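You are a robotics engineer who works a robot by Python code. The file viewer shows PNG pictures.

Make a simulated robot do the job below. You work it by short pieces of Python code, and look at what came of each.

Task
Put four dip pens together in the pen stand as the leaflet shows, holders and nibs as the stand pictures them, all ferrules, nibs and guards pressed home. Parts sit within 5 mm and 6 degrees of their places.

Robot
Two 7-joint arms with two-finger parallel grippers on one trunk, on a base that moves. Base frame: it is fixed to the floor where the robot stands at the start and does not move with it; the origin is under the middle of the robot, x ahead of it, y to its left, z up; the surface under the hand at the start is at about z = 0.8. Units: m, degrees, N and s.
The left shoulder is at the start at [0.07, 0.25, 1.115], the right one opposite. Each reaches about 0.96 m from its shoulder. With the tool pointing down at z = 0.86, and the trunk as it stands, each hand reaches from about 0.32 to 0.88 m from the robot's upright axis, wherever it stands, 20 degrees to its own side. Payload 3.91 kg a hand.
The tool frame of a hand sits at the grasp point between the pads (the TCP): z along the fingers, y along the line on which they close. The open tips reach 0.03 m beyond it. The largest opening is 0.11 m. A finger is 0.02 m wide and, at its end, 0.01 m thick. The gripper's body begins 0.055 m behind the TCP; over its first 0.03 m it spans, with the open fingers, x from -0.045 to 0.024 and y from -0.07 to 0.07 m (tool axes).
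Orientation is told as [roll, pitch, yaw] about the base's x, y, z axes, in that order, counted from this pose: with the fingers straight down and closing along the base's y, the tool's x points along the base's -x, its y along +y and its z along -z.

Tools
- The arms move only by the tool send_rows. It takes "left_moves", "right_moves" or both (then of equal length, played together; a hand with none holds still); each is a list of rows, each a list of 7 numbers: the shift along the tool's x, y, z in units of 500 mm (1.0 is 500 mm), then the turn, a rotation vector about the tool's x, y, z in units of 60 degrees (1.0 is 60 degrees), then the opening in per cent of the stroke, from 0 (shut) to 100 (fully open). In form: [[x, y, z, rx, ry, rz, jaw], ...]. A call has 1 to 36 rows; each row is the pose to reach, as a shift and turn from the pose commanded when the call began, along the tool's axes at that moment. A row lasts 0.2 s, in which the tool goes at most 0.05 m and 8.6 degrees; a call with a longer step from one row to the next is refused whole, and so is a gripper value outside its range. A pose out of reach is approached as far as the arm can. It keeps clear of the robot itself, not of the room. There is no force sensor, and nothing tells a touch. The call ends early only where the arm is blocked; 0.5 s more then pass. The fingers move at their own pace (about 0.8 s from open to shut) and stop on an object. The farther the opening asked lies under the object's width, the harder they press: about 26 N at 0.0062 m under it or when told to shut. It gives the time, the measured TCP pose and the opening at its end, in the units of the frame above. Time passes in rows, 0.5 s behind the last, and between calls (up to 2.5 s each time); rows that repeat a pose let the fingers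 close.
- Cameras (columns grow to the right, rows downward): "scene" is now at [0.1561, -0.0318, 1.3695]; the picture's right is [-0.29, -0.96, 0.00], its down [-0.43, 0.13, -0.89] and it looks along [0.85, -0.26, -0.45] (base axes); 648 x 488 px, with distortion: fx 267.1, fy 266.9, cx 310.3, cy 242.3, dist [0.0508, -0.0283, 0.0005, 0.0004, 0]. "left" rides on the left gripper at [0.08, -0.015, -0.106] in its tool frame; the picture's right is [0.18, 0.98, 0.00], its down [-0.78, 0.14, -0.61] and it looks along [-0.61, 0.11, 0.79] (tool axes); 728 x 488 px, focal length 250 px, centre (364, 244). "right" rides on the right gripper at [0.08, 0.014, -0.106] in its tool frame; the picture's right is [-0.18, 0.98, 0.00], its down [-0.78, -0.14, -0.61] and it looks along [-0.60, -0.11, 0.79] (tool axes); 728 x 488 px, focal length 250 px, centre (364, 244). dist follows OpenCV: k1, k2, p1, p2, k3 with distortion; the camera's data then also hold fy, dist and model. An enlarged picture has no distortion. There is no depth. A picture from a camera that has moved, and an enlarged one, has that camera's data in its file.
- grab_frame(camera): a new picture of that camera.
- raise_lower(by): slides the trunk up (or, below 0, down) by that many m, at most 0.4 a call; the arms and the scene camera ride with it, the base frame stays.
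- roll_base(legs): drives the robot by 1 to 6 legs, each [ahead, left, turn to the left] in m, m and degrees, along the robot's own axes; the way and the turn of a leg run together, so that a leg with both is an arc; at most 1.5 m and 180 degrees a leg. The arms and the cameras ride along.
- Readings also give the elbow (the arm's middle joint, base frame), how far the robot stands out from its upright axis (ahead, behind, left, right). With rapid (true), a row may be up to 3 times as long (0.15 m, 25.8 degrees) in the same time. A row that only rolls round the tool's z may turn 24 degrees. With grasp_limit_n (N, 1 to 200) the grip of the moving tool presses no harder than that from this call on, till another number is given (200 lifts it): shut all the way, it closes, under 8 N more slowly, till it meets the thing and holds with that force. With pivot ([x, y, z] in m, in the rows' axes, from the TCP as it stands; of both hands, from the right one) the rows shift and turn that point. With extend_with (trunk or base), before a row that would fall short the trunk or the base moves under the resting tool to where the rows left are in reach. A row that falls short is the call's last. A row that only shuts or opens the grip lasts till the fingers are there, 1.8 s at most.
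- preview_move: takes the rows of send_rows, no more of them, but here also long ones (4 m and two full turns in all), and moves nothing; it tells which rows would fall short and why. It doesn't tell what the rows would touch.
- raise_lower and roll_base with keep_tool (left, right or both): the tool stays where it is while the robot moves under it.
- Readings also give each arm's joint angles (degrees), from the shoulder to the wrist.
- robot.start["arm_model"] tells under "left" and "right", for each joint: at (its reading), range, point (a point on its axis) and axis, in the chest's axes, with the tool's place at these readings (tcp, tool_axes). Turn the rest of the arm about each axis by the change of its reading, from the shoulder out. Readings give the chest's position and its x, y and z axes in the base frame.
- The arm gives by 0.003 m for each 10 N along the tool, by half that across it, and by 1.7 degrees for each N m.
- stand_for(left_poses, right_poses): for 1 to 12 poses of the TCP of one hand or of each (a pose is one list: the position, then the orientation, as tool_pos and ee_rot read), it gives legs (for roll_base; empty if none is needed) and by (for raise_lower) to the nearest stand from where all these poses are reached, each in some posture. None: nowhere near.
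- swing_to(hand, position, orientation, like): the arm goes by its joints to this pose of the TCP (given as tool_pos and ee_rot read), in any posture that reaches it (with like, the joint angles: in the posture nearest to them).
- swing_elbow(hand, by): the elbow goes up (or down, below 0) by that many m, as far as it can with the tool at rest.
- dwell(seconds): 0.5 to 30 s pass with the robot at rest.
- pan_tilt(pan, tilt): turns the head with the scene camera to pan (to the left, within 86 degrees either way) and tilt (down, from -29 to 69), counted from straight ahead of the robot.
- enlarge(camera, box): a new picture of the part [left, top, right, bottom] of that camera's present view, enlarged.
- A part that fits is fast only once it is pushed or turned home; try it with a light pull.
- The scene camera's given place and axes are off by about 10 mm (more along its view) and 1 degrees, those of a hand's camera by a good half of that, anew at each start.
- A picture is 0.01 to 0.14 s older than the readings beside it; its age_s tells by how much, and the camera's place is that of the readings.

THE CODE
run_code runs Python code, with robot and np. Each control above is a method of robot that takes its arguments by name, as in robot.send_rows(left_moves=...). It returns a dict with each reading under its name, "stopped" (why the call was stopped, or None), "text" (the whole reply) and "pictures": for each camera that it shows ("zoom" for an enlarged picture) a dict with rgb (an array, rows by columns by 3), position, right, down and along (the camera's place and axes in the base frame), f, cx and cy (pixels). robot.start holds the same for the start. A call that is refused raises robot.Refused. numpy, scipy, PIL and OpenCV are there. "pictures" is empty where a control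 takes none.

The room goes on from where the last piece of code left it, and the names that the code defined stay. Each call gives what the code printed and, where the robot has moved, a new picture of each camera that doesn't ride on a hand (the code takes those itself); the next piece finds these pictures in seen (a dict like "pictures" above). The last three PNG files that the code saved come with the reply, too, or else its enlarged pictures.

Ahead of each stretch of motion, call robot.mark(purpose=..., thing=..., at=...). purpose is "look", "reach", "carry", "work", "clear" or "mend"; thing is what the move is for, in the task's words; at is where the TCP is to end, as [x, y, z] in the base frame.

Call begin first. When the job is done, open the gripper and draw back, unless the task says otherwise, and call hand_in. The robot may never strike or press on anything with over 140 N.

Request:
begin()

```text
The code runs in /workdir/runs/start0.
t: 0.0
left_tool_pos: [0.6248, 0.1498, 1.1596]
left_ee_rot: [0.1, -0.1, 0.0]
left_opening: 0.1102
left_joint angles: [101.4, 28.1, -71.2, 82.4, -82.7, 114.9, -122.5]
left_elbow: [0.4234, 0.4222, 1.1928]
right_tool_pos: [0.4882, -0.3099, 1.1136]
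right_ee_rot: [0.0, 0.1, 0.1]
right_opening: 0.1102
right_joint angles: [95.1, 58.7, -65.4, 113.1, 104.7, -115.2, 58.3]
right_elbow: [0.2919, -0.5821, 1.1425]
trunk travel left (down, up): [-0.55, 0.39]
robot x, y, heading: [-0.0, -0.0002, 0.2]
stands out: [0.68, 0.29, 0.504, 0.665]
chest position: [0.0039, -0.0015, 1.1151]
chest axes: [[1.0, 0.0, -0.004], [0.0, 1.0, 0.0007], [0.004, -0.0007, 1.0]]
head pan, tilt: [-17.0, 26.5]
at 0 s; pictures: scene
```

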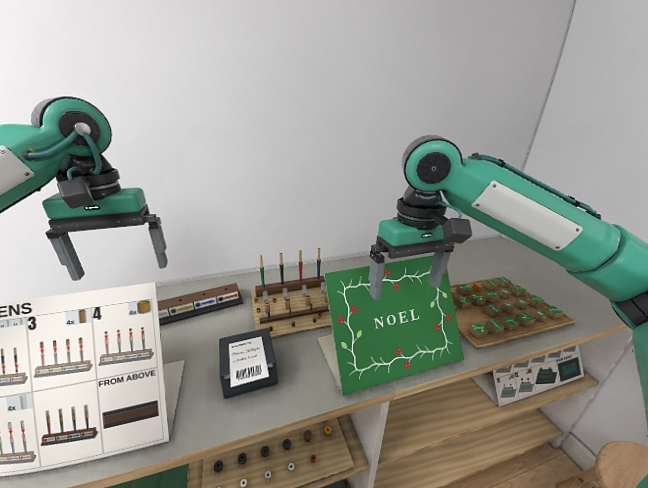

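```python
from PIL import Image
import cv2
print(robot.start.keys())
print(robot.start['arm_model'])
def save(p,name):
    Image.fromarray(p['rgb']).save(name)
r=robot.enlarge(camera='scene',box=[0,270,200,488]); save(r['pictures']['zoom'],'a.png')
print({k:v for k,v in r['pictures']['zoom'].items() if k!='rgb'}, r['pictures']['zoom']['rgb'].shape)
r=robot.enlarge(camera='scene',box=[150,230,350,380]); save(r['pictures']['zoom'],'b.png')
r=robot.grab_frame(camera='left'); save(r['pictures']['left'],'c.png')
print(r['text'])
```

```text
dict_keys(['stopped', 'text', 't', 'left_tool_pos', 'left_ee_rot', 'left_opening', 'left_joint angles', 'left_elbow', 'right_tool_pos', 'right_ee_rot', 'right_opening', 'right_joint angles', 'right_elbow', 'trunk travel left (down, up)', 'robot x, y, heading', 'stands out', 'chest position', 'chest axes', 'head pan, tilt', 'pictures', 'arm_model'])
{'left': {'at': [101.39, 28.13, -71.24, 82.36, -82.67, 114.94, -122.48], 'range': [[-66.0, 170.0], [-23.0, 147.0], [-147.0, 147.0], [2.0, 144.0], [-164.0, 164.0], [-115.0, 115.0], [-172.0, 172.0]], 'point': [[0.0655, 0.1752, 0.0005], [0.0655, 0.2508, 0.0004], [0.1692, 0.3074, 0.0217], [0.4185, 0.4227, 0.0794], [0.492, 0.3438, 0.1322], [0.6137, 0.1514, 0.2393], [0.6142, 0.1514, 0.1843]], 'axis': [[0.0, -1.0, 0.0007], [-0.2013, 0.0007, 0.9795], [-0.8639, -0.4715, -0.1772], [0.3391, -0.2843, -0.8967], [-0.484, 0.7647, -0.4255], [0.8434, 0.5373, 0.0063], [-0.0076, 0.0002, 1.0]], 'slides': [False, False, False, False, False, False, False], 'tcp': [0.6152, 0.1513, 0.0493], 'tool_axes': [[-1.0, -0.0004, -0.0076], [-0.0004, 1.0, -0.0002], [0.0076, -0.0002, -1.0]]}, 'right': {'at': [95.11, 58.66, -65.36, 113.08, 104.72, -115.21, 58.31], 'range': [[-66.0, 170.0], [-23.0, 147.0], [-147.0, 147.0], [2.0, 144.0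], [-164.0, 164.0], [-115.0, 115.0], [-172.0, 172.0]], 'point': [[0.0655, -0.1736, 0.0007], [0.0655, -0.2492, 0.0008], [0.1277, -0.3517, 0.0067], [0.2874, -0.5813, 0.0301], [0.3586, -0.5022, 0.0856], [0.4775, -0.3084, 0.1935], [0.4779, -0.3085, 0.1385]], 'axis': [[0.0, -1.0, 0.0007], [0.0931, -0.0007, -0.9957], [0.5179, -0.854, 0.049], [-0.4391, -0.2162, 0.872], [0.4724, 0.77, 0.4288], [0.8507, -0.5256, 0.0066], [0.0073, -0.0008, -1.0]], 'slides': [False, False, False, False, False, False, False], 'tcp': [0.4788, -0.3086, 0.0035], 'tool_axes': [[-1.0, 0.0002, -0.0073], [0.0002, 1.0, -0.0007], [0.0073, -0.0008, -1.0]]}}
{'position': array([ 0.1561, -0.0318,  1.3695]), 'right': array([-2.932e-01, -9.561e-01,  5.000e-04]), 'down': array([-0.4298,  0.1313, -0.8933]), 'along': array([ 0.854 , -0.2621, -0.4494]), 'f': 569.7, 'cx': 783.8, 'cy': -57.9, 'age_s': 0.023} (488, 648, 3)
taken
at 0 s; pictures: a.png, b.png, c.png
```

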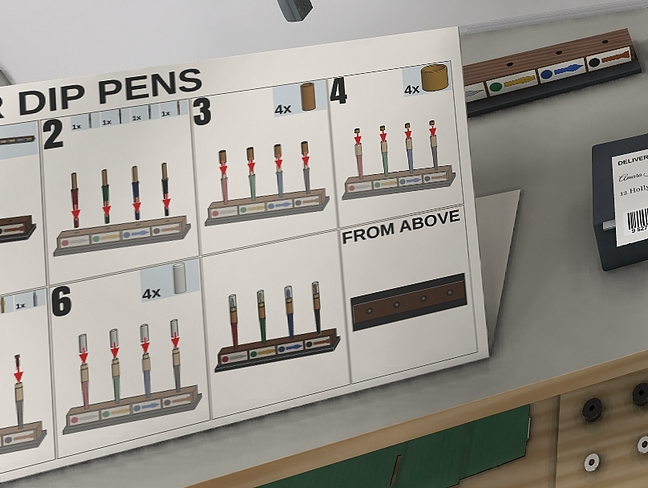

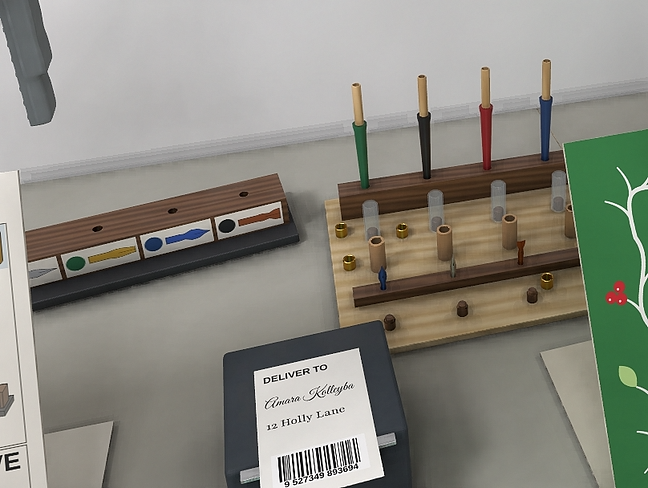

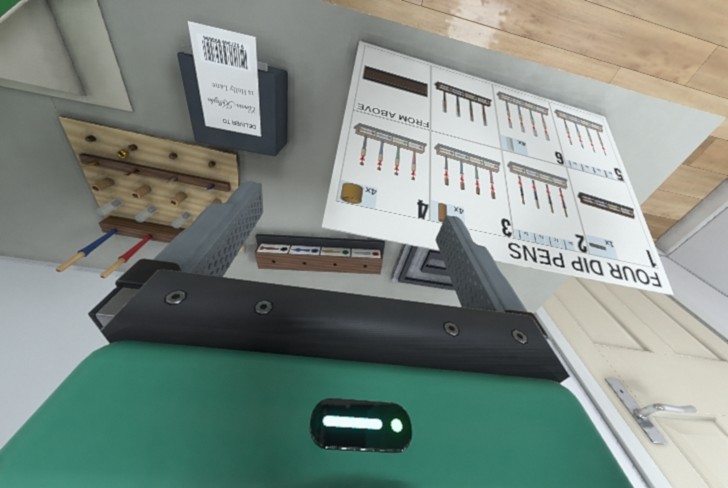

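```python
r=robot.enlarge(camera='left',box=[310,20,690,310]); Image.fromarray(r['pictures']['zoom']['rgb'][::-1,::-1]).save('a.png')
r=robot.enlarge(camera='scene',box=[0,300,110,400]); save(r['pictures']['zoom'],'b.png')
r=robot.grab_frame(camera='right'); save(r['pictures']['right'],'c.png')
```

```text
at 0 s; pictures: a.png, b.png, c.png
```

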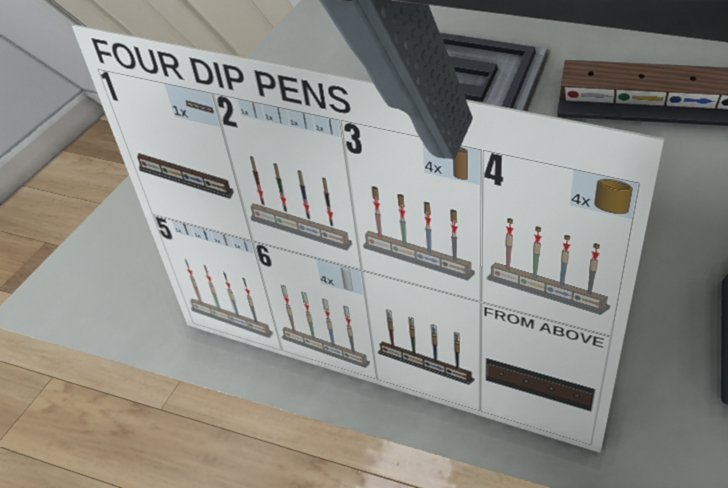

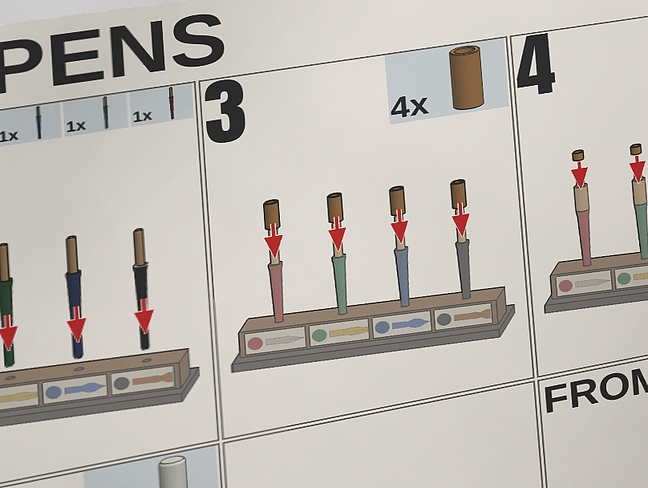

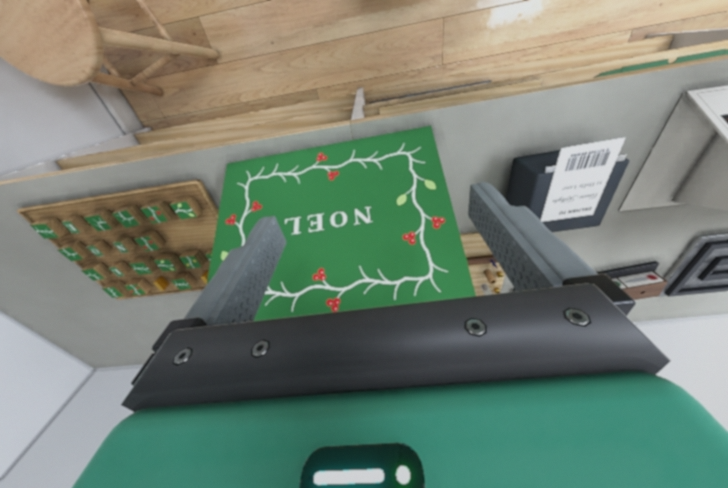

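```python
P0=robot.start['pictures']['scene']
Z={}
r=robot.enlarge(camera='scene',box=[245,240,345,340]); save(r['pictures']['zoom'],'a.png'); Z['s0_tray']=r['pictures']['zoom']
r=robot.enlarge(camera='scene',box=[150,265,258,346]); Z['s0_stand']=r['pictures']['zoom']
r=robot.enlarge(camera='left',box=[40,90,260,300]); Z['l0_tray']=r['pictures']['zoom']; save(Z['l0_tray'],'b.png')
r=robot.enlarge(camera='left',box=[245,200,395,300]); Z['l0_stand']=r['pictures']['zoom']; save(Z['l0_stand'],'c.png')
robot.mark(purpose='look',thing='leaflet and pen stand',at=[0.6248, 0.1498, 1.1596])
r=robot.pan_tilt(pan=8,tilt=36)
print(r['text'])
```

```text
t: 1.3
left_tool_pos: [0.6248, 0.1498, 1.16]
left_ee_rot: [0.1, 0.0, 0.0]
left_opening: 0.1102
left_joint angles: [101.4, 28.1, -71.2, 82.3, -82.6, 115.0, -122.5]
left_elbow: [0.4234, 0.4222, 1.1928]
right_tool_pos: [0.488, -0.3098, 1.1135]
right_ee_rot: [0.1, 0.2, 0.1]
right_opening: 0.1102
right_joint angles: [95.1, 58.7, -65.3, 113.1, 104.8, -115.2, 58.3]
right_elbow: [0.2919, -0.5821, 1.1425]
trunk travel left (down, up): [-0.55, 0.39]
robot x, y, heading: [-0.0, -0.0002, 0.2]
stands out: [0.68, 0.29, 0.504, 0.665]
chest position: [0.0039, -0.0015, 1.1151]
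chest axes: [[1.0, 0.0, -0.004], [0.0, 1.0, 0.0007], [0.004, -0.0007, 1.0]]
head pan, tilt: [8.1, 36.0]
at 1 s; pictures: scene, a.png, b.png, c.png
```

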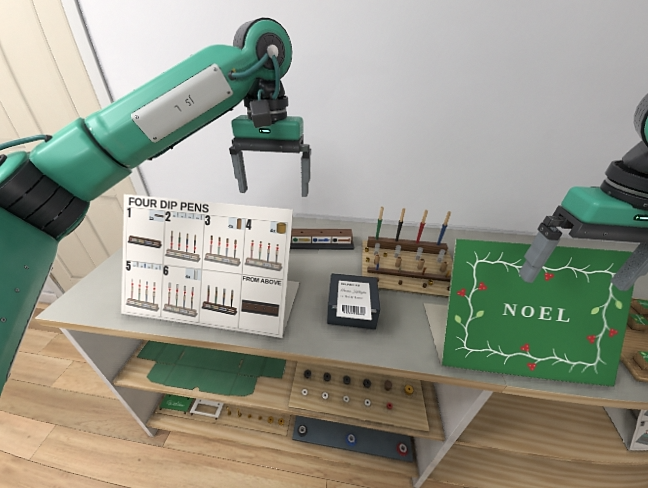

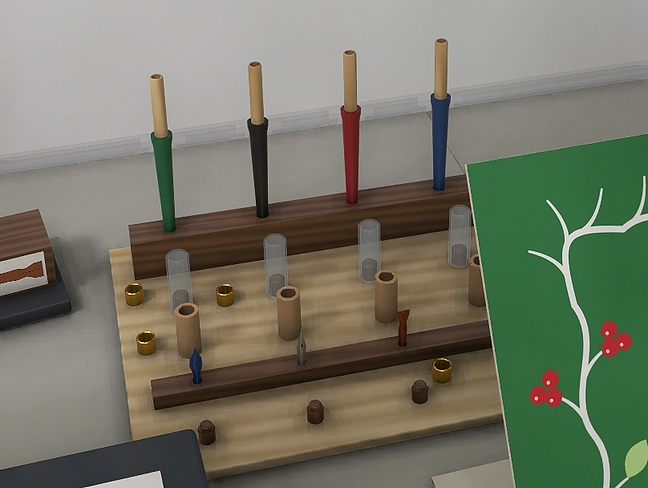

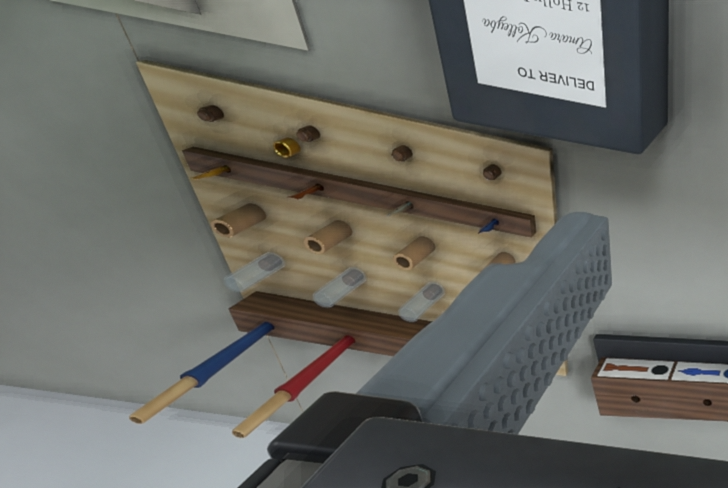

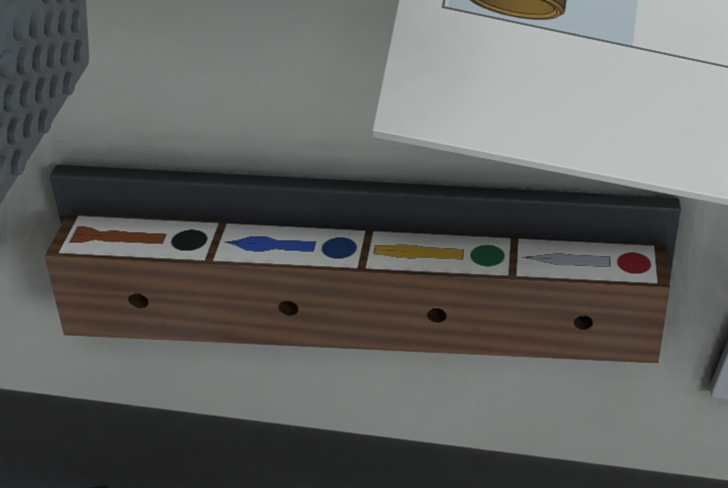

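```python
P1=seen['scene']
r=robot.enlarge(camera='scene',box=[120,195,215,270]); save(r['pictures']['zoom'],'a.png')
r=robot.enlarge(camera='scene',box=[115,250,215,330]); save(r['pictures']['zoom'],'b.png')
r=robot.enlarge(camera='scene',box=[195,205,295,340]); save(r['pictures']['zoom'],'c.png')
```

```text
at 1 s; pictures: a.png, b.png, c.png
```

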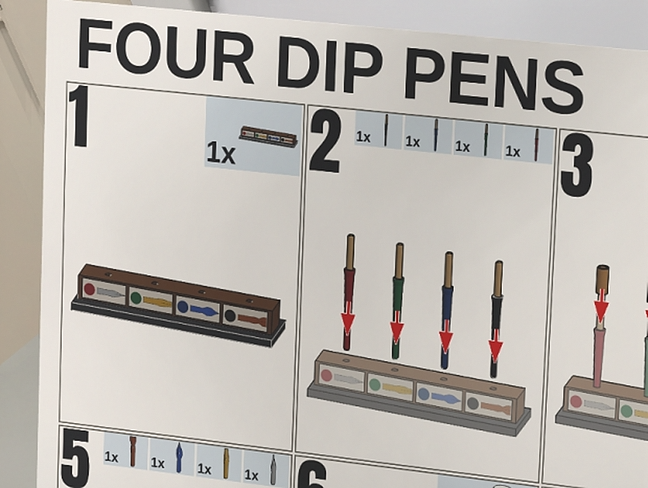

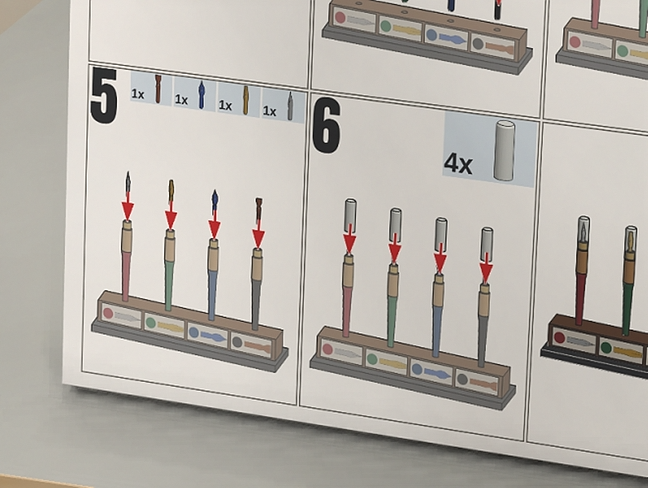

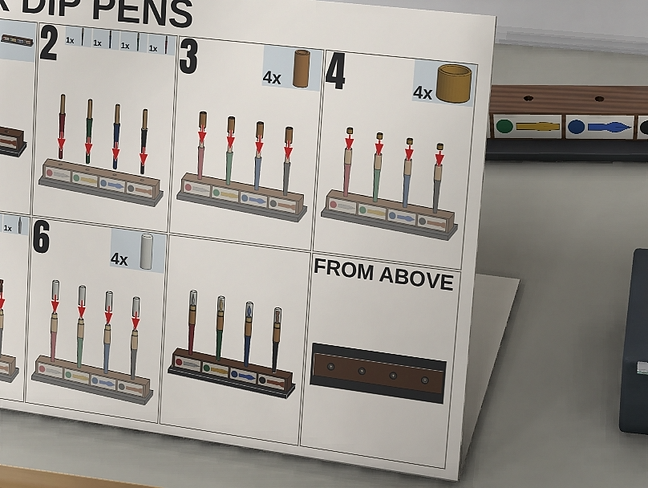

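```python
r=robot.enlarge(camera='scene',box=[355,200,465,300]); save(r['pictures']['zoom'],'a.png'); Z['s1_tray']=r['pictures']['zoom']
r=robot.enlarge(camera='scene',box=[275,205,383,286]); save(r['pictures']['zoom'],'b.png'); Z['s1_stand']=r['pictures']['zoom']
r=robot.enlarge(camera='scene',box=[195,262,255,322]); save(r['pictures']['zoom'],'c.png')
for k,p in Z.items(): print(k,{k:v for k,v in p.items() if k!='rgb'})
```

```text
s0_tray {'position': array([ 0.1561, -0.0318,  1.3695]), 'right': array([-2.932e-01, -9.561e-01,  5.000e-04]), 'down': array([-0.4298,  0.1313, -0.8933]), 'along': array([ 0.854 , -0.2621, -0.4494]), 'f': 1309.6, 'cx': 398.6, 'cy': 11.2, 'age_s': 0.023}
s0_stand {'position': array([ 0.1561, -0.0318,  1.3695]), 'right': array([-2.932e-01, -9.561e-01,  5.000e-04]), 'down': array([-0.4298,  0.1313, -0.8933]), 'along': array([ 0.854 , -0.2621, -0.4494]), 'f': 1617.4, 'cx': 959.9, 'cy': -135.7, 'age_s': 0.023}
l0_tray {'position': array([0.5449, 0.1344, 1.2647]), 'right': array([-0.1782,  0.984 ,  0.0017]), 'down': array([0.7746, 0.1392, 0.6169]), 'along': array([ 0.6068,  0.1112, -0.787 ]), 'f': 580.9, 'cx': 845.9, 'cy': 357.9, 'age_s': 0.024}
l0_stand {'position': array([0.5449, 0.1344, 1.2647]), 'right': array([-0.1782,  0.984 ,  0.0017]), 'down': array([0.7746, 0.1392, 0.6169]), 'along': array([ 0.6068,  0.1112, -0.787 ]), 'f': 1213.3, 'cx': 577.5, 'cy': 214.9, 'age_s': 0.024}
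s1_tray {'position': array([0.1542, 0.0131, 1.3526]), 'right': array([ 0.1401, -0.9901, -0.0013]), 'down': array([-0.5848, -0.0817, -0.807 ]), 'along': array([ 0.799 ,  0.1138, -0.5905]), 'f': 1304.5, 'cx': -157.1, 'cy': 206.4, 'age_s': 0.048}
s1_stand {'position': array([0.1542, 0.0131, 1.3526]), 'right': array([ 0.1401, -0.9901, -0.0013]), 'down': array([-0.5848, -0.0817, -0.807 ]), 'along': array([ 0.799 ,  0.1138, -0.5905]), 'f': 1606.8, 'cx': 212.0, 'cy': 224.6, 'age_s': 0.048}
at 1 s; pictures: a.png, b.png, c.png
```

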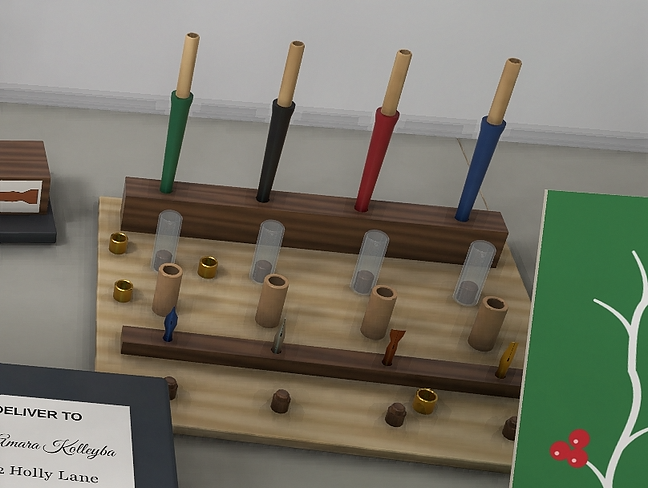

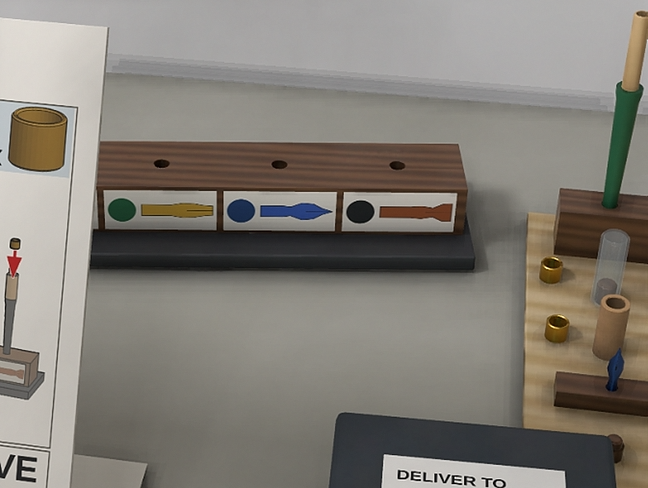

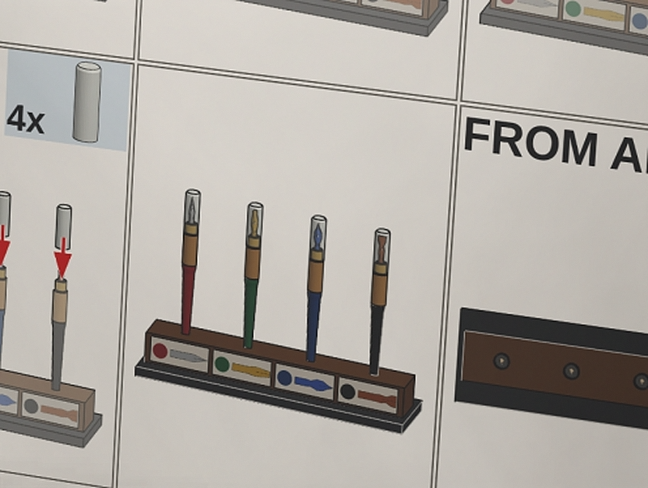

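```python
np.set_printoptions(precision=4,suppress=True,linewidth=150)
def ray(p,u,v):
    d=np.array(p['along'])+np.array(p['right'])*(u-p['cx'])/p['f']+np.array(p['down'])*(v-p['cy'])/p['f']
    return np.array(p['position'],float),d/np.linalg.norm(d)
def onz(p,u,v,z):
    o,d=ray(p,u,v); return o+d*(z-o[2])/d[2]
def tri(*obs):
    A=np.zeros((3,3));b=np.zeros(3);R=[]
    for p,u,v in obs:
        o,d=ray(p,u,v);M=np.eye(3)-np.outer(d,d);A+=M;b+=M@o;R.append((M,o))
    x=np.linalg.solve(A,b)
    return x,[round(1000*np.linalg.norm(M@(x-o)),1) for M,o in R]
def proj(p,X):
    d=np.array(X)-np.array(p['position']);z=d@np.array(p['along'])
    return np.array([p['cx']+p['f']*(d@np.array(p['right']))/z,p['cy']+p['f']*(d@np.array(p['down']))/z])
S=Z['s1_tray'];L=Z['l0_tray']
for n,a,b in [('blue top',(513,61),(136,418)),('red top',(404,53),(239,432)),('blue base',(463,217),(268,328)),('red base',(361,209),(349,341)),('grip4',(494,303),(222,227)),('grip3',(384,292),(314,243)),('grip2',(276,280),(404,260)),('ferr',(427,395),(284,149)),('nibblue base',(168,339),(495,222)),('nibcu base',(388,362),(319,188)),('peg2',(281,397),(400,154))]:
    print(n,tri((S,*a),(L,*b)))
S=Z['s1_stand'];L=Z['l0_stand']
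for n,a,b in [('h green',(161,163),(436,315)),('h blue',(279,164),(288,308)),('h black',(397,165),(138,300)),('base corner',(474,262),(53,168))]:
    print(n,tri((S,*a),(L,*b)))
print(onz(L,583,322,0.84))
r=robot.enlarge(camera='scene',box=[238,292,282,325]); save(r['pictures']['zoom'],'a.png')
r=robot.enlarge(camera='scene',box=[358,245,412,286]); save(r['pictures']['zoom'],'b.png')
r=robot.enlarge(camera='scene',box=[402,250,456,291]); save(r['pictures']['zoom'],'c.png')
```

```text
blue top (array([ 0.9082, -0.2993,  0.9607]), [np.float64(11.0), np.float64(11.0)])
red top (array([ 0.9125, -0.2365,  0.9591]), [np.float64(11.2), np.float64(11.2)])
blue base (array([ 0.9223, -0.3094,  0.833 ]), [np.float64(12.7), np.float64(12.7)])
red base (array([ 0.9258, -0.2443,  0.8312]), [np.float64(13.6), np.float64(13.6)])
grip4 (array([ 0.8238, -0.3036,  0.8359]), [np.float64(10.3), np.float64(10.3)])
grip3 (array([ 0.8272, -0.2395,  0.8342]), [np.float64(10.4), np.float64(10.4)])
grip2 (array([ 0.8332, -0.1753,  0.8311]), [np.float64(10.3), np.float64(10.3)])
ferr (array([ 0.7656, -0.2592,  0.8055]), [np.float64(9.1), np.float64(9.1)])
nibblue base (array([ 0.8027, -0.1118,  0.7996]), [np.float64(10.9), np.float64(10.9)])
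nibcu base (array([ 0.7932, -0.2425,  0.806 ]), [np.float64(10.3), np.float64(10.3)])
peg2 (array([ 0.7556, -0.1744,  0.8018]), [np.float64(9.5), np.float64(9.5)])
h green (array([0.9696, 0.1498, 0.8023]), [np.float64(12.5), np.float64(12.5)])
h blue (array([0.9639, 0.0767, 0.8146]), [np.float64(13.2), np.float64(13.2)])
h black (array([0.9603, 0.0068, 0.8245]), [np.float64(13.5), np.float64(13.5)])
base corner (array([ 0.9179, -0.0419,  0.788 ]), [np.float64(12.4), np.float64(12.4)])
[0.9359 0.2086 0.84  ]
at 1 s; pictures: a.png, b.png, c.png
```

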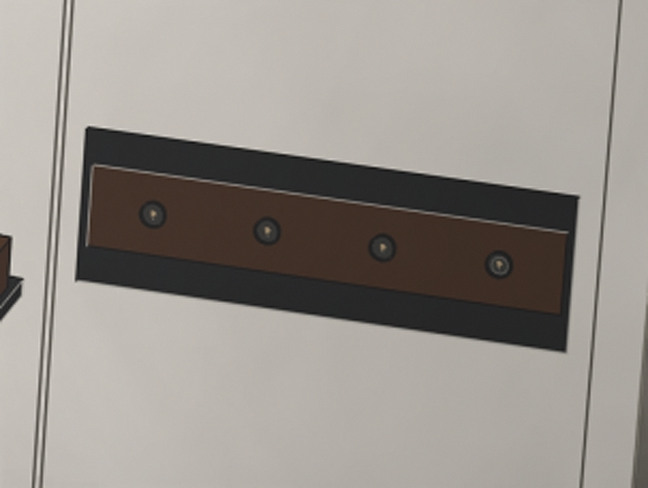

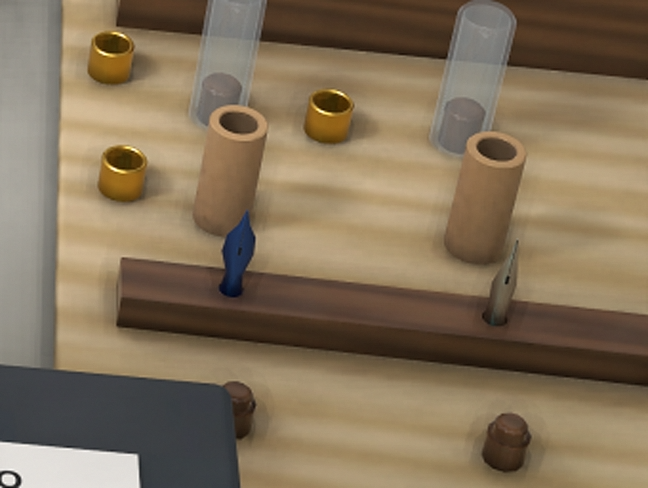

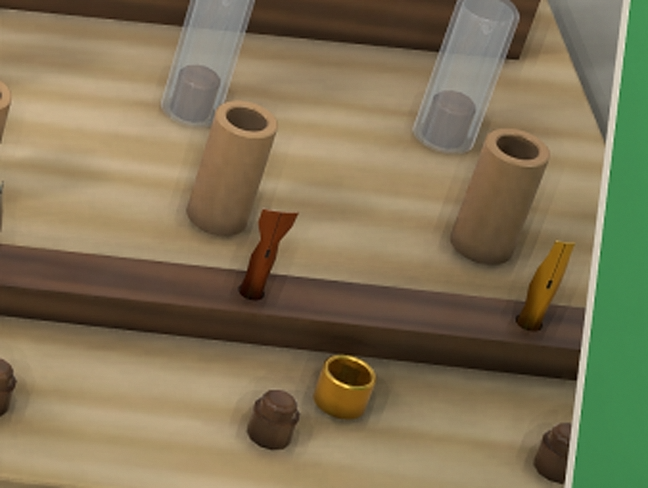

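```python
import time
print({k:v for k,v in P1.items() if k!='rgb'})
def und(p,u,v):
    K=np.array([[267.1,0,310.3],[0,266.9,242.3],[0,0,1]]);D=np.array([0.0508,-0.0283,0.0005,0.0004,0])
    x,y=cv2.undistortPoints(np.array([[[u,v]]],float),K,D)[0,0]
    return p['cx']+x*p['f'],p['cy']+y*p['f']
for n,uv in [('edge l',(35,319)),('edge m',(330,358)),('edge r',(600,398)),('leaf bl',(121,313)),('leaf br',(283,337)),('card bl',(443,365)),('card br',(614,386)),('box fl',(327,323)),('box fr',(376,329)),('tray fl',(360,284)),('tray bl',(363,240)),('wall',(330,226)),('wall2',(455,238))]:
    print(n,onz(P1,*und(P1,*uv),0.8))
PL=robot.grab_frame(camera='left')['pictures']['left'];PR=robot.grab_frame(camera='right')['pictures']['right']
print('leaf tr',tri((P1,*und(P1,292,209)),(PL,322,226)))
print('leaf tl',tri((P1,*und(P1,123,195)),(PL,674,293)))
print('leaf br',tri((P1,*und(P1,283,337)),(PL,360,40)))
print('card bl',tri((P1,*und(P1,443,365)),(PR,431,126)))
print('card br',tri((P1,*und(P1,614,386)),(PR,226,163)))
print('card tl',tri((P1,*und(P1,456,239)),(P0,*und(P0,324,272))), [onz(P1,*und(P1,456,239),z) for z in (0.98,1.0,1.02,1.04)])
print('stool',onz(PR,215,55,0),onz(PR,160,92,0),onz(PR,168,38,0),[onz(PR,100,45,z) for z in (0.45,0.6)])
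print('table leg',onz(P1,*und(P1,153,435),0),onz(P1,*und(P1,418,484),0))
```

```text
{'position': array([0.1542, 0.0131, 1.3526]), 'right': array([ 0.1401, -0.9901, -0.0013]), 'down': array([-0.5848, -0.0817, -0.807 ]), 'along': array([ 0.799 ,  0.1138, -0.5905]), 'f': 267.1, 'cx': 310.3, 'cy': 242.3, 'fy': 266.9, 'dist': array([ 0.0508, -0.0283,  0.0005,  0.0004,  0.    ]), 'model': 'radial', 'age_s': 0.048}
edge l [0.4883 0.7518 0.8   ]
edge m [0.4833 0.0169 0.8   ]
edge r [ 0.4752 -0.5057  0.8   ]
leaf bl [0.5343 0.5534 0.8   ]
leaf br [0.5197 0.1303 0.8   ]
card bl [ 0.5031 -0.2218  0.8   ]
card br [ 0.5039 -0.5505  0.8   ]
box fl [0.5731 0.0314 0.8   ]
box fr [ 0.573 -0.087  0.8  ]
tray fl [ 0.7203 -0.0506  0.8   ]
tray bl [ 0.9414 -0.063   0.8   ]
wall [1.0168 0.0599 0.8   ]
wall2 [ 0.9984 -0.383   0.8   ]
leaf tr (array([0.6882, 0.1248, 1.0534]), [np.float64(7.4), np.float64(7.4)])
leaf tl (array([0.7252, 0.5897, 1.0382]), [np.float64(4.3), np.float64(4.3)])
leaf br (array([0.5349, 0.1314, 0.7788]), [np.float64(3.7), np.float64(3.7)])
card bl (array([ 0.5079, -0.2159,  0.8068]), [np.float64(8.9), np.float64(8.9)])
card br (array([ 0.5174, -0.5664,  0.7816]), [np.float64(3.3), np.float64(3.3)])
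card tl (array([ 0.6089, -0.2021,  1.0541]), [np.float64(1.1), np.float64(1.1)]) [array([ 0.7194, -0.2551,  0.98  ]), array([ 0.6891, -0.2407,  1.    ]), array([ 0.6587, -0.2263,  1.02  ]), array([ 0.6284, -0.2119,  1.04  ])]
stool [ 0.3209 -0.8673  0.    ] [ 0.3937 -1.1603  0.    ] [ 0.2427 -1.0137  0.    ] [array([ 0.286, -0.918,  0.45 ]), array([ 0.3096, -0.7967,  0.6   ])]
table leg [0.511  0.7443 0.    ] [ 0.5039 -0.3477  0.    ]
at 1 s; pictures: none, as the robot has not moved
```

```python
robot.mark(purpose='look',thing='room between base and table',at=[0.6248, 0.1498, 1.1596])
r=robot.pan_tilt(pan=0,tilt=69)
P2=r['pictures']['scene']
print({k:v for k,v in P2.items() if k!='rgb'})
```

```text
Traceback (most recent call last):
  File "code8", line 3, in <module>
    P2=r['pictures']['scene']
       ~~~~~~~~~~~~~^^^^^^^^^
KeyError: 'scene'
at 3 s; pictures: scene
```

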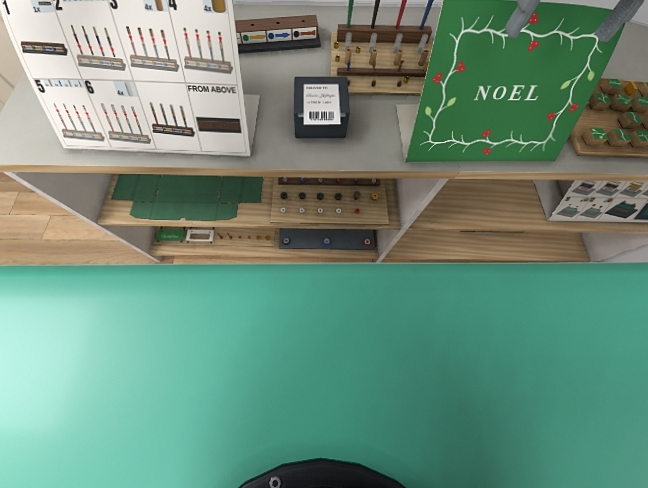

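```python
P2=seen['scene']
print({k:v for k,v in P2.items() if k!='rgb'})
for u in (0,200,364,550,727):
    print(u,'R',onz(PR,u,0,0),onz(PR,u,0,0.25),'L',onz(PL,u,0,0),onz(PL,u,0,0.25))
print('edge',onz(P2,*und(P2,320,169),0.8),onz(P2,*und(P2,50,165),0.8),onz(P2,*und(P2,600,170),0.8))
from scipy.spatial.transform import Rotation as Rot
from scipy.optimize import least_squares
AM=robot.start['arm_model']['left']
def fk(q,am=AM):
    R=np.eye(3);t=np.zeros(3);pts=[]
    for i in range(7):
        a=np.array(am['axis'][i]);a/=np.linalg.norm(a);p=np.array(am['point'][i])
        pts.append(R@p+t)
        Ri=Rot.from_rotvec(a*np.radians(q[i]-am['at'][i])).as_matrix()
        t=R@(p-Ri@p)+t;R=R@Ri
    return R@np.array(am['tcp'])+t,R@np.array(am['tool_axes']).T,np.array(pts)
R0=np.diag([-1.,1,-1])
def Rof(rpy): return Rot.from_euler('xyz',rpy,degrees=True).as_matrix()@R0
def ik(pos,R,q0,base,head,zc):
    Rb=Rot.from_euler('z',head,degrees=True).as_matrix();o=np.array([*base,zc])
    lo=np.array(AM['range'])[:,0];hi=np.array(AM['range'])[:,1]
    def f(q):
        p,Rr,_=fk(q)
        return np.r_[(Rb@p+o-pos)*1000,Rot.from_matrix((Rb@Rr).T@R).as_rotvec()*300,(q-q0)*0.003]
    s=least_squares(f,np.clip(q0,lo+.1,hi-.1),bounds=(lo,hi))
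    return s.x,np.linalg.norm(s.fun[:6]),(Rb@fk(s.x)[2][3]+o)
q0=np.array(AM['at'])
for head,base in [(-45,(0.04,-0.16)),(-60,(0.05,-0.10))]:
  print(head,base)
  for yaw in (0,-90):
    for pos in [(0.93,0.2,0.95),(0.93,0.2,1.08),(0.93,0.01,0.95),(0.91,-0.31,0.95),(0.86,-0.3,0.85),(0.76,-0.26,0.835),(0.85,-0.08,0.835),(0.8,-0.11,0.85)]:
        q,e,el=ik(np.array(pos),Rof([0,0,yaw]),q0,base,head,1.265)
        print(yaw,pos,q.round(0),round(e,1),el.round(2))
```

```text
{'position': array([ 0.1166, -0.0009,  1.3053]), 'right': array([-0.0008, -1.    , -0.0007]), 'down': array([-0.9337,  0.001 , -0.3581]), 'along': array([ 0.3581,  0.0004, -0.9337]), 'f': 267.1, 'cx': 310.3, 'cy': 242.3, 'fy': 266.9, 'dist': array([ 0.0508, -0.0283,  0.0005,  0.0004,  0.    ]), 'model': 'radial', 'age_s': 0.03}
0 R [ 0.0458 -1.526   0.    ] [ 0.1199 -1.2738  0.25  ] L [ 0.644  -1.1887  0.    ] [ 0.6244 -0.9272  0.25  ]
200 R [ 0.17   -0.8363  0.    ] [ 0.2186 -0.7255  0.25  ] L [ 0.5144 -0.4744  0.    ] [ 0.5205 -0.3541  0.25  ]
364 R [ 0.272  -0.2699  0.    ] [ 0.2997 -0.2753  0.25  ] L [0.4079 0.1128 0.    ] [0.435  0.1171 0.25  ]
550 R [0.3879 0.3734 0.    ] [0.3918 0.2361 0.25  ] L [0.2868 0.7806 0.    ] [0.3378 0.6529 0.25  ]
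727 R [0.4983 0.9866 0.    ] [0.4795 0.7236 0.25  ] L [0.1712 1.4178 0.    ] [0.2451 1.1642 0.25  ]
edge [ 0.4876 -0.0227  0.8   ] [0.4959 0.5793 0.8   ] [ 0.4812 -0.6403  0.8   ]
-45 (0.04, -0.16)
0 (0.93, 0.2, 0.95) [  14.   83.  -24.   50.  -90.   79. -172.] 2.0 [0.57 0.23 1.21]
0 (0.93, 0.2, 1.08) [  87.   90.  -86.   54.  -91.   91. -171.] 0.0 [0.56 0.24 1.27]
0 (0.93, 0.01, 0.95) [  72.   77.  -87.   63.  -87.   75. -150.] 0.0 [0.61 0.17 1.23]
0 (0.91, -0.31, 0.95) [  75.   45.  -81.   50.  -97.   82. -130.] 0.0 [ 0.66 -0.04  1.19]
0 (0.86, -0.3, 0.85) [  66.   47.  -82.   58.  -99.   73. -124.] 0.0 [ 0.65 -0.02  1.15]
0 (0.76, -0.26, 0.835) [  62.   58.  -86.   84. -103.   69. -107.] 0.0 [0.64 0.06 1.16]
0 (0.85, -0.08, 0.835) [  62.   72.  -90.   75.  -91.   62. -132.] 0.0 [0.62 0.15 1.2 ]
0 (0.8, -0.11, 0.85) [  64.   75.  -92.   87.  -96.   63. -121.] 0.0 [0.61 0.16 1.21]
-90 (0.93, 0.2, 0.95) [ -66.  124.  -34.   50. -164.  -55. -116.] 0.4 [0.65 0.07 1.34]
-90 (0.93, 0.2, 1.08) [ -49.  131.  -49.   54. -164.  -63. -116.] 0.0 [0.62 0.05 1.42]
-90 (0.93, 0.01, 0.95) [ 109.   76. -147.   92. -121.   48. -172.] 197.4 [0.61 0.17 1.29]
-90 (0.91, -0.31, 0.95) [ 109.   44. -147.   83.  -92.   44. -172.] 138.4 [ 0.66 -0.04  1.34]
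-90 (0.86, -0.3, 0.85) [  99.   42. -147.   82.  -94.   38. -172.] 104.9 [ 0.66 -0.06  1.3 ]
-90 (0.76, -0.26, 0.835) [ 100.   48. -147.   94.  -96.   40. -172.] 54.8 [ 0.66 -0.02  1.3 ]
-90 (0.85, -0.08, 0.835) [  98.   67. -147.   93. -115.   39. -172.] 116.2 [0.64 0.11 1.27]
-90 (0.8, -0.11, 0.85) [ 102.   67. -147.   99. -112.   44. -172.] 92.9 [0.64 0.11 1.28]
-60 (0.05, -0.1)
0 (0.93, 0.2, 0.95) [  94.  108. -114.   61.  -82.   73. -168.] 0.0 [0.58 0.25 1.25]
0 (0.93, 0.2, 1.08) [  95.  111.  -91.   65.  -94.   93. -166.] 0.0 [0.57 0.27 1.25]
0 (0.93, 0.01, 0.95) [  80.   97. -102.   73.  -82.   70. -145.] 0.0 [0.63 0.19 1.27]
0 (0.91, -0.31, 0.95) [  72.   64.  -82.   62.  -93.   79. -123.] 0.0 [ 0.7  -0.02  1.21]
0 (0.86, -0.3, 0.85) [  63.   65.  -85.   68.  -94.   68. -116.] 0.0 [ 0.69 -0.    1.18]
0 (0.76, -0.26, 0.835) [  62.   74.  -92.   91.  -99.   62. -100.] 0.0 [0.69 0.06 1.2 ]
0 (0.85, -0.08, 0.835) [  66.   88. -104.   83.  -86.   53. -126.] 0.0 [0.66 0.15 1.25]
0 (0.8, -0.11, 0.85) [  69.   90. -104.   94.  -93.   55. -115.] 0.0 [0.65 0.16 1.25]
-90 (0.93, 0.2, 0.95) [ -40.  114.  -60.   61. -164.  -48. -119.] 0.0 [0.67 0.07 1.37]
-90 (0.93, 0.2, 1.08) [ -28.  125.  -73.   65. -164.  -58. -119.] 0.0 [0.65 0.05 1.45]
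-90 (0.93, 0.01, 0.95) [ -52.  129.  -43.   73. -164.  -42. -104.] 0.0 [ 0.68 -0.05  1.4 ]
-90 (0.91, -0.31, 0.95) [ 113.   62. -147.   87.  -95.   52. -172.] 121.5 [ 0.7  -0.02  1.33]
-90 (0.86, -0.3, 0.85) [ 101.   59. -147.   86.  -96.   42. -172.] 87.7 [ 0.7  -0.05  1.29]
-90 (0.76, -0.26, 0.835) [ 102.   65. -147.   97.  -98.   44. -172.] 38.5 [ 0.7  -0.    1.29]
-90 (0.85, -0.08, 0.835) [ -66.  132.  -25.   83. -164.  -24.  -97.] 0.2 [ 0.68 -0.09  1.36]
-90 (0.8, -0.11, 0.85) [ -57.  132.  -24.  103.  -90.    2. -172.] 51.1 [ 0.68 -0.08  1.39]
at 3 s; pictures: none, as the robot has not moved
```

```python
q=q0.copy()
for s in np.linspace(0,1,6):
    q,e,el=ik(np.array([0.625,0.15,1.16]),Rof([0,0,0]),q,(0.05*s,-0.11*s),-55*s,1.265)
    print(round(s,1),q.round(0),round(e,1),el.round(2))
for yaw in (10,90):
    for pos in [(0.8,0.1,1.1),(0.92,0.2,0.95),(0.92,0.2,1.08),(0.92,0.01,0.95),(0.91,-0.31,0.95),(0.86,-0.3,0.85),(0.76,-0.26,0.835),(0.85,-0.08,0.835),(0.8,-0.11,0.85)]:
        q,e,el=ik(np.array(pos),Rof([0,0,yaw]),q0,(0.05,-0.11),-55,1.265)
        print(yaw,pos,q.round(0),round(e,1),el.round(2))
S=Z['s1_stand']
for z in (0.83,0.84,0.85): print(z,[onz(S,*uv,z) for uv in [(161,163),(279,164),(397,165)]])
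print('back edge',onz(S,300,92,0.8),onz(S,300,75,0.8),'base',onz(S,474,270,0.8))
```

```text
0.0 [  89.   32.  -76.   90.  -91.  103. -122.] 0.0 [0.42 0.44 1.27]
0.2 [  88.   52.  -74.  103.  -88.  104. -118.] 0.0 [0.44 0.46 1.26]
0.4 [  87.   73.  -73.  113.  -85.  103. -117.] 0.0 [0.44 0.46 1.26]
0.6 [  87.   95.  -73.  121.  -83.  102. -120.] 0.0 [0.43 0.45 1.27]
0.8 [  90.  118.  -75.  126.  -81.  102. -127.] 0.0 [0.39 0.43 1.27]
1.0 [  93.  140.  -76.  127.  -82.  105. -138.] 0.0 [0.35 0.38 1.25]
10 (0.8, 0.1, 1.1) [  97.  116.  -90.  101.  -92.   97. -130.] 0.0 [0.5  0.32 1.25]
10 (0.92, 0.2, 0.95) [  87.  103. -110.   63.  -79.   70. -156.] 0.0 [0.58 0.26 1.26]
10 (0.92, 0.2, 1.08) [  93.  106.  -91.   67.  -92.   92. -154.] 0.0 [0.56 0.28 1.26]
10 (0.92, 0.01, 0.95) [  77.   91.  -97.   74.  -84.   71. -134.] 0.0 [0.63 0.2  1.26]
10 (0.91, -0.31, 0.95) [  73.   57.  -81.   58.  -95.   81. -114.] 0.0 [ 0.69 -0.02  1.2 ]
10 (0.86, -0.3, 0.85) [  64.   58.  -83.   65.  -96.   70. -108.] 0.0 [ 0.68 -0.    1.17]
10 (0.76, -0.26, 0.835) [  61.   68.  -89.   89. -101.   65.  -91.] 0.0 [0.68 0.06 1.18]
10 (0.85, -0.08, 0.835) [  64.   83.  -98.   82.  -88.   56. -116.] 0.0 [0.65 0.16 1.23]
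10 (0.8, -0.11, 0.85) [  66.   84.  -99.   92.  -94.   58. -105.] 0.0 [0.65 0.16 1.24]
90 (0.8, 0.1, 1.1) [ 98. 116. -90. 101. -92.  97. -50.] 0.0 [0.5  0.32 1.24]
90 (0.92, 0.2, 0.95) [  85.  103. -108.   63.  -78.   70.  -76.] 0.0 [0.58 0.26 1.27]
90 (0.92, 0.2, 1.08) [ 94. 106. -91.  67. -92.  92. -74.] 0.0 [0.56 0.28 1.26]
90 (0.92, 0.01, 0.95) [ 77.  91. -97.  74. -84.  71. -54.] 0.0 [0.63 0.2  1.26]
90 (0.91, -0.31, 0.95) [ 72.  57. -79.  58. -96.  82. -34.] 0.0 [ 0.69 -0.02  1.2 ]
90 (0.86, -0.3, 0.85) [ 62.  58. -81.  65. -97.  71. -28.] 0.0 [ 0.68 -0.    1.16]
90 (0.76, -0.26, 0.835) [  58.   67.  -85.   89. -102.   66.  -11.] 0.0 [0.67 0.07 1.18]
90 (0.85, -0.08, 0.835) [ 64.  83. -99.  82. -88.  56. -36.] 0.0 [0.65 0.16 1.23]
90 (0.8, -0.11, 0.85) [ 66.  84. -99.  92. -94.  58. -25.] 0.0 [0.65 0.16 1.24]
0.83 [array([0.9173, 0.1517, 0.83  ]), array([0.9257, 0.0836, 0.83  ]), array([0.9341, 0.0157, 0.83  ])]
0.84 [array([0.9027, 0.149 , 0.84  ]), array([0.9109, 0.0823, 0.84  ]), array([0.9192, 0.0157, 0.84  ])]
0.85 [array([0.8881, 0.1464, 0.85  ]), array([0.8962, 0.0809, 0.85  ]), array([0.9043, 0.0156, 0.85  ])]
back edge [1.0558 0.083  0.8   ] [1.0774 0.0851 0.8   ] base [ 0.8796 -0.0319  0.8   ]
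at 3 s; pictures: none, as the robot has not moved
```

```python
robot.mark(purpose='reach',thing='stand for the holders and pen stand',at=[0.625,0.15,1.16])
r=robot.raise_lower(by=0.15,keep_tool='left'); print(r['stopped'],r['left_tool_pos'],r['chest position'])
r=robot.roll_base(legs=[[0.099,-0.077,-55]],keep_tool='left'); print(r['text'])
r=robot.pan_tilt(pan=60,tilt=40); print(r['text'])
```

```text
None [0.6255, 0.1495, 1.1575] [0.0041, -0.0006, 1.2644]
t: 13.6
left_tool_pos: [0.6207, 0.1608, 1.1602]
left_ee_rot: [-0.1, 0.2, 1.1]
left_opening: 0.1102
left_joint angles: [88.1, 141.7, -73.5, 126.5, -79.3, 101.4, -138.9]
left_elbow: [0.327, 0.3803, 1.2735]
right_tool_pos: [0.0882, -0.686, 1.2637]
right_ee_rot: [0.0, 0.0, -53.9]
right_opening: 0.1102
right_joint angles: [95.9, 58.1, -65.6, 112.0, 105.1, -115.7, 58.1]
right_elbow: [-0.2449, -0.6857, 1.2906]
trunk travel left (down, up): [-0.693, 0.247]
robot x, y, heading: [0.0483, -0.1102, -53.9]
stands out: [0.544, 0.305, 0.671, 0.661]
chest position: [0.0517, -0.1094, 1.2573]
chest axes: [[0.589, -0.8082, -0.0015], [0.8082, 0.589, -0.0004], [0.0012, -0.001, 1.0]]
head pan, tilt: [0.0, 68.8]
t: 15.2
left_tool_pos: [0.6206, 0.161, 1.1602]
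left_ee_rot: [-0.1, 0.2, 1.1]
left_opening: 0.1102
left_joint angles: [88.1, 141.7, -73.5, 126.5, -79.3, 101.4, -138.9]
left_elbow: [0.327, 0.3803, 1.2735]
right_tool_pos: [0.0882, -0.6857, 1.2637]
right_ee_rot: [0.0, 0.0, -53.9]
right_opening: 0.1102
right_joint angles: [95.9, 58.1, -65.6, 112.0, 105.1, -115.7, 58.1]
right_elbow: [-0.2449, -0.6857, 1.2906]
trunk travel left (down, up): [-0.693, 0.247]
robot x, y, heading: [0.0483, -0.1102, -53.9]
stands out: [0.544, 0.305, 0.671, 0.661]
chest position: [0.0516, -0.1092, 1.2573]
chest axes: [[0.5891, -0.8081, -0.0014], [0.8081, 0.5891, -0.0004], [0.0011, -0.0009, 1.0]]
head pan, tilt: [60.0, 40.1]
at 15 s; pictures: scene
```

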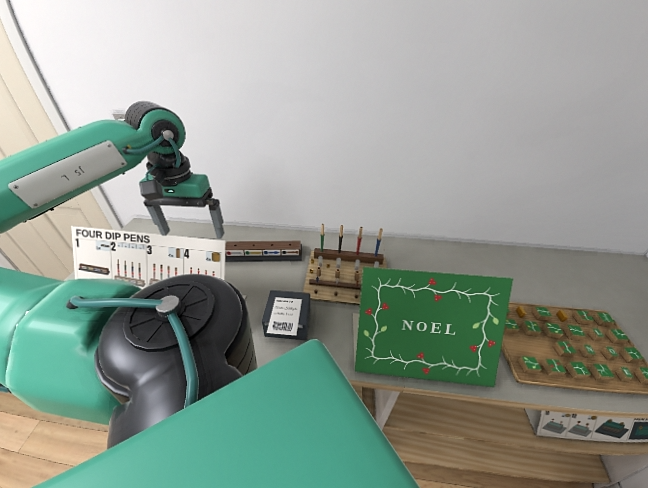

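```python
import pickle,os
ST={'r':r}
def meas(r=None):
    r=r or ST['r']
    return np.array(r['left_tool_pos'],float),Rof(r['left_ee_rot'])
ST['cp'],ST['cR']=meas(); ST['jaw']=100.
def plan(wps,v=0.2,w=35.,blend=0.03,nmin=2):
    """wps: list of (pos,R); returns smooth list of poses from the commanded pose"""
    P=[ST['cp']]+[np.array(p,float) for p,_ in wps]; Rs=[ST['cR']]+[R for _,R in wps]
    pts=[];rots=[]
    for i in range(len(P)-1):
        rv=Rot.from_matrix(Rs[i+1]@Rs[i].T).as_rotvec()
        L=max(np.linalg.norm(P[i+1]-P[i]),np.degrees(np.linalg.norm(rv))/w*v,1e-4)
        n=max(2,int(L/0.0005))
        for s in np.arange(n)/n:
            pts.append(P[i]+s*(P[i+1]-P[i])); rots.append(Rot.from_matrix(Rot.from_rotvec(rv*s).as_matrix()@Rs[i]@Rs[0].T).as_rotvec())
    pts.append(P[-1]);rots.append(Rot.from_matrix(Rs[-1]@Rs[0].T).as_rotvec())
    X=np.c_[np.array(pts),np.array(rots)]
    k=min(int(blend/0.0005/2),len(X)-1)
    if len(wps)>1 and k>1:
        Xp=np.r_[2*X[0]-X[k:0:-1],X,2*X[-1]-X[-2:-k-2:-1]]
        ker=np.ones(2*k+1)/(2*k+1)
        X=np.array([np.convolve(Xp[:,j],ker,'valid') for j in range(6)]).T
    Ltot=(len(X)-1)*0.0005
    n=max(nmin,int(np.ceil(Ltot/(v*0.2)/0.75)))
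    t=np.arange(1,n+1)/n; a=0.25
    s=np.where(t<a,t*t/(2*a*(1-a)),np.where(t>1-a,1-(1-t)**2/(2*a*(1-a)),(t-a/2)/(1-a)))
    out=[]
    for si in s:
        x=np.array([np.interp(si*(len(X)-1),np.arange(len(X)),X[:,j]) for j in range(6)])
        out.append((x[:3],Rot.from_rotvec(x[3:]).as_matrix()@Rs[0]))
    return out
def rows_of(poses,jaws):
    return [[*(ST['cR'].T@(p-ST['cp'])/0.5),*(np.degrees(Rot.from_matrix(ST['cR'].T@R).as_rotvec())/60),float(j)] for (p,R),j in zip(poses,jaws)]
def send(poses,jaws=None,**kw):
    if jaws is None: jaws=ST['jaw']
    if np.isscalar(jaws): jaws=[jaws]*len(poses)
    rows=[[float(x) for x in row] for row in rows_of(poses,jaws)]
    r=robot.send_rows(left_moves=rows,**kw)
    ST['r']=r;ST['cp'],ST['cR']=poses[-1][0].copy(),poses[-1][1].copy();ST['jaw']=jaws[-1]
    p,R=meas()
    print('t',r['t'],'n',len(rows),'stop',r['stopped'],'pos',p,'rot',r['left_ee_rot'],'err mm',((p-ST['cp'])*1000).round(2),'open',r['left_opening'],'elbow',r['left_elbow'],'q',r['left_joint angles'],'chest z',r['chest position'][2])
    if r['stopped']: print(r['text'])
    return r
def Ry(yaw): return Rof([0,0,yaw])
def go(*wps,jaw=None,v=0.2,blend=0.04,**kw):
    return send(plan(list(wps),v=v,blend=blend),jaw,**kw)
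VIEWS={}
def tile(box,cam='left'):
    return robot.enlarge(camera=cam,box=[int(b) for b in box])['pictures']['zoom']
def mosaic(name,cols=range(4),rws=range(3)):
    img=np.zeros((488*4,728*4,3),np.uint8);info=[]
    for j in rws:
        for i in cols:
            p=tile([182*i,122*j,182*(i+1),122*(j+1)])
            img[488*j:488*(j+1),728*i:728*(i+1)]=p['rgb'];info.append((p['f'],p['cx']+728*i,p['cy']+488*j))
    V={k:p[k] for k in ('position','right','down','along')};V.update(rgb=img,f=info[0][0],cx=info[0][1],cy=info[0][2])
    V['tp'],V['tR']=meas();V['cp'],V['cR']=ST['cp'].copy(),ST['cR'].copy();V['open']=ST['r']['left_opening']
    VIEWS[name]=V;pickle.dump(V,open(f'v_{name}.pk','wb'))
    if np.ptp(np.array(info),axis=0).max()>0.01: print(info)
    return V
t0=time.time();V=mosaic('A');print(time.time()-t0,V['f'],V['cx'],V['cy'])
Image.fromarray(V['rgb'][:1464]).resize((1456,732),Image.LANCZOS).save('a.png')
print(V['tR'].T@(V['position']-V['tp']),V['tR'].T@V['right'],V['tR'].T@V['down'],V['tR'].T@V['along'])
```

```text
4.920256614685059 1000.0 1456.0 976.0
[ 0.0821 -0.0142 -0.104 ] [ 0.179   0.9838 -0.0019] [-0.7751  0.1398 -0.6162] [-0.6059  0.1118  0.7877]
at 15 s; pictures: a.png
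```

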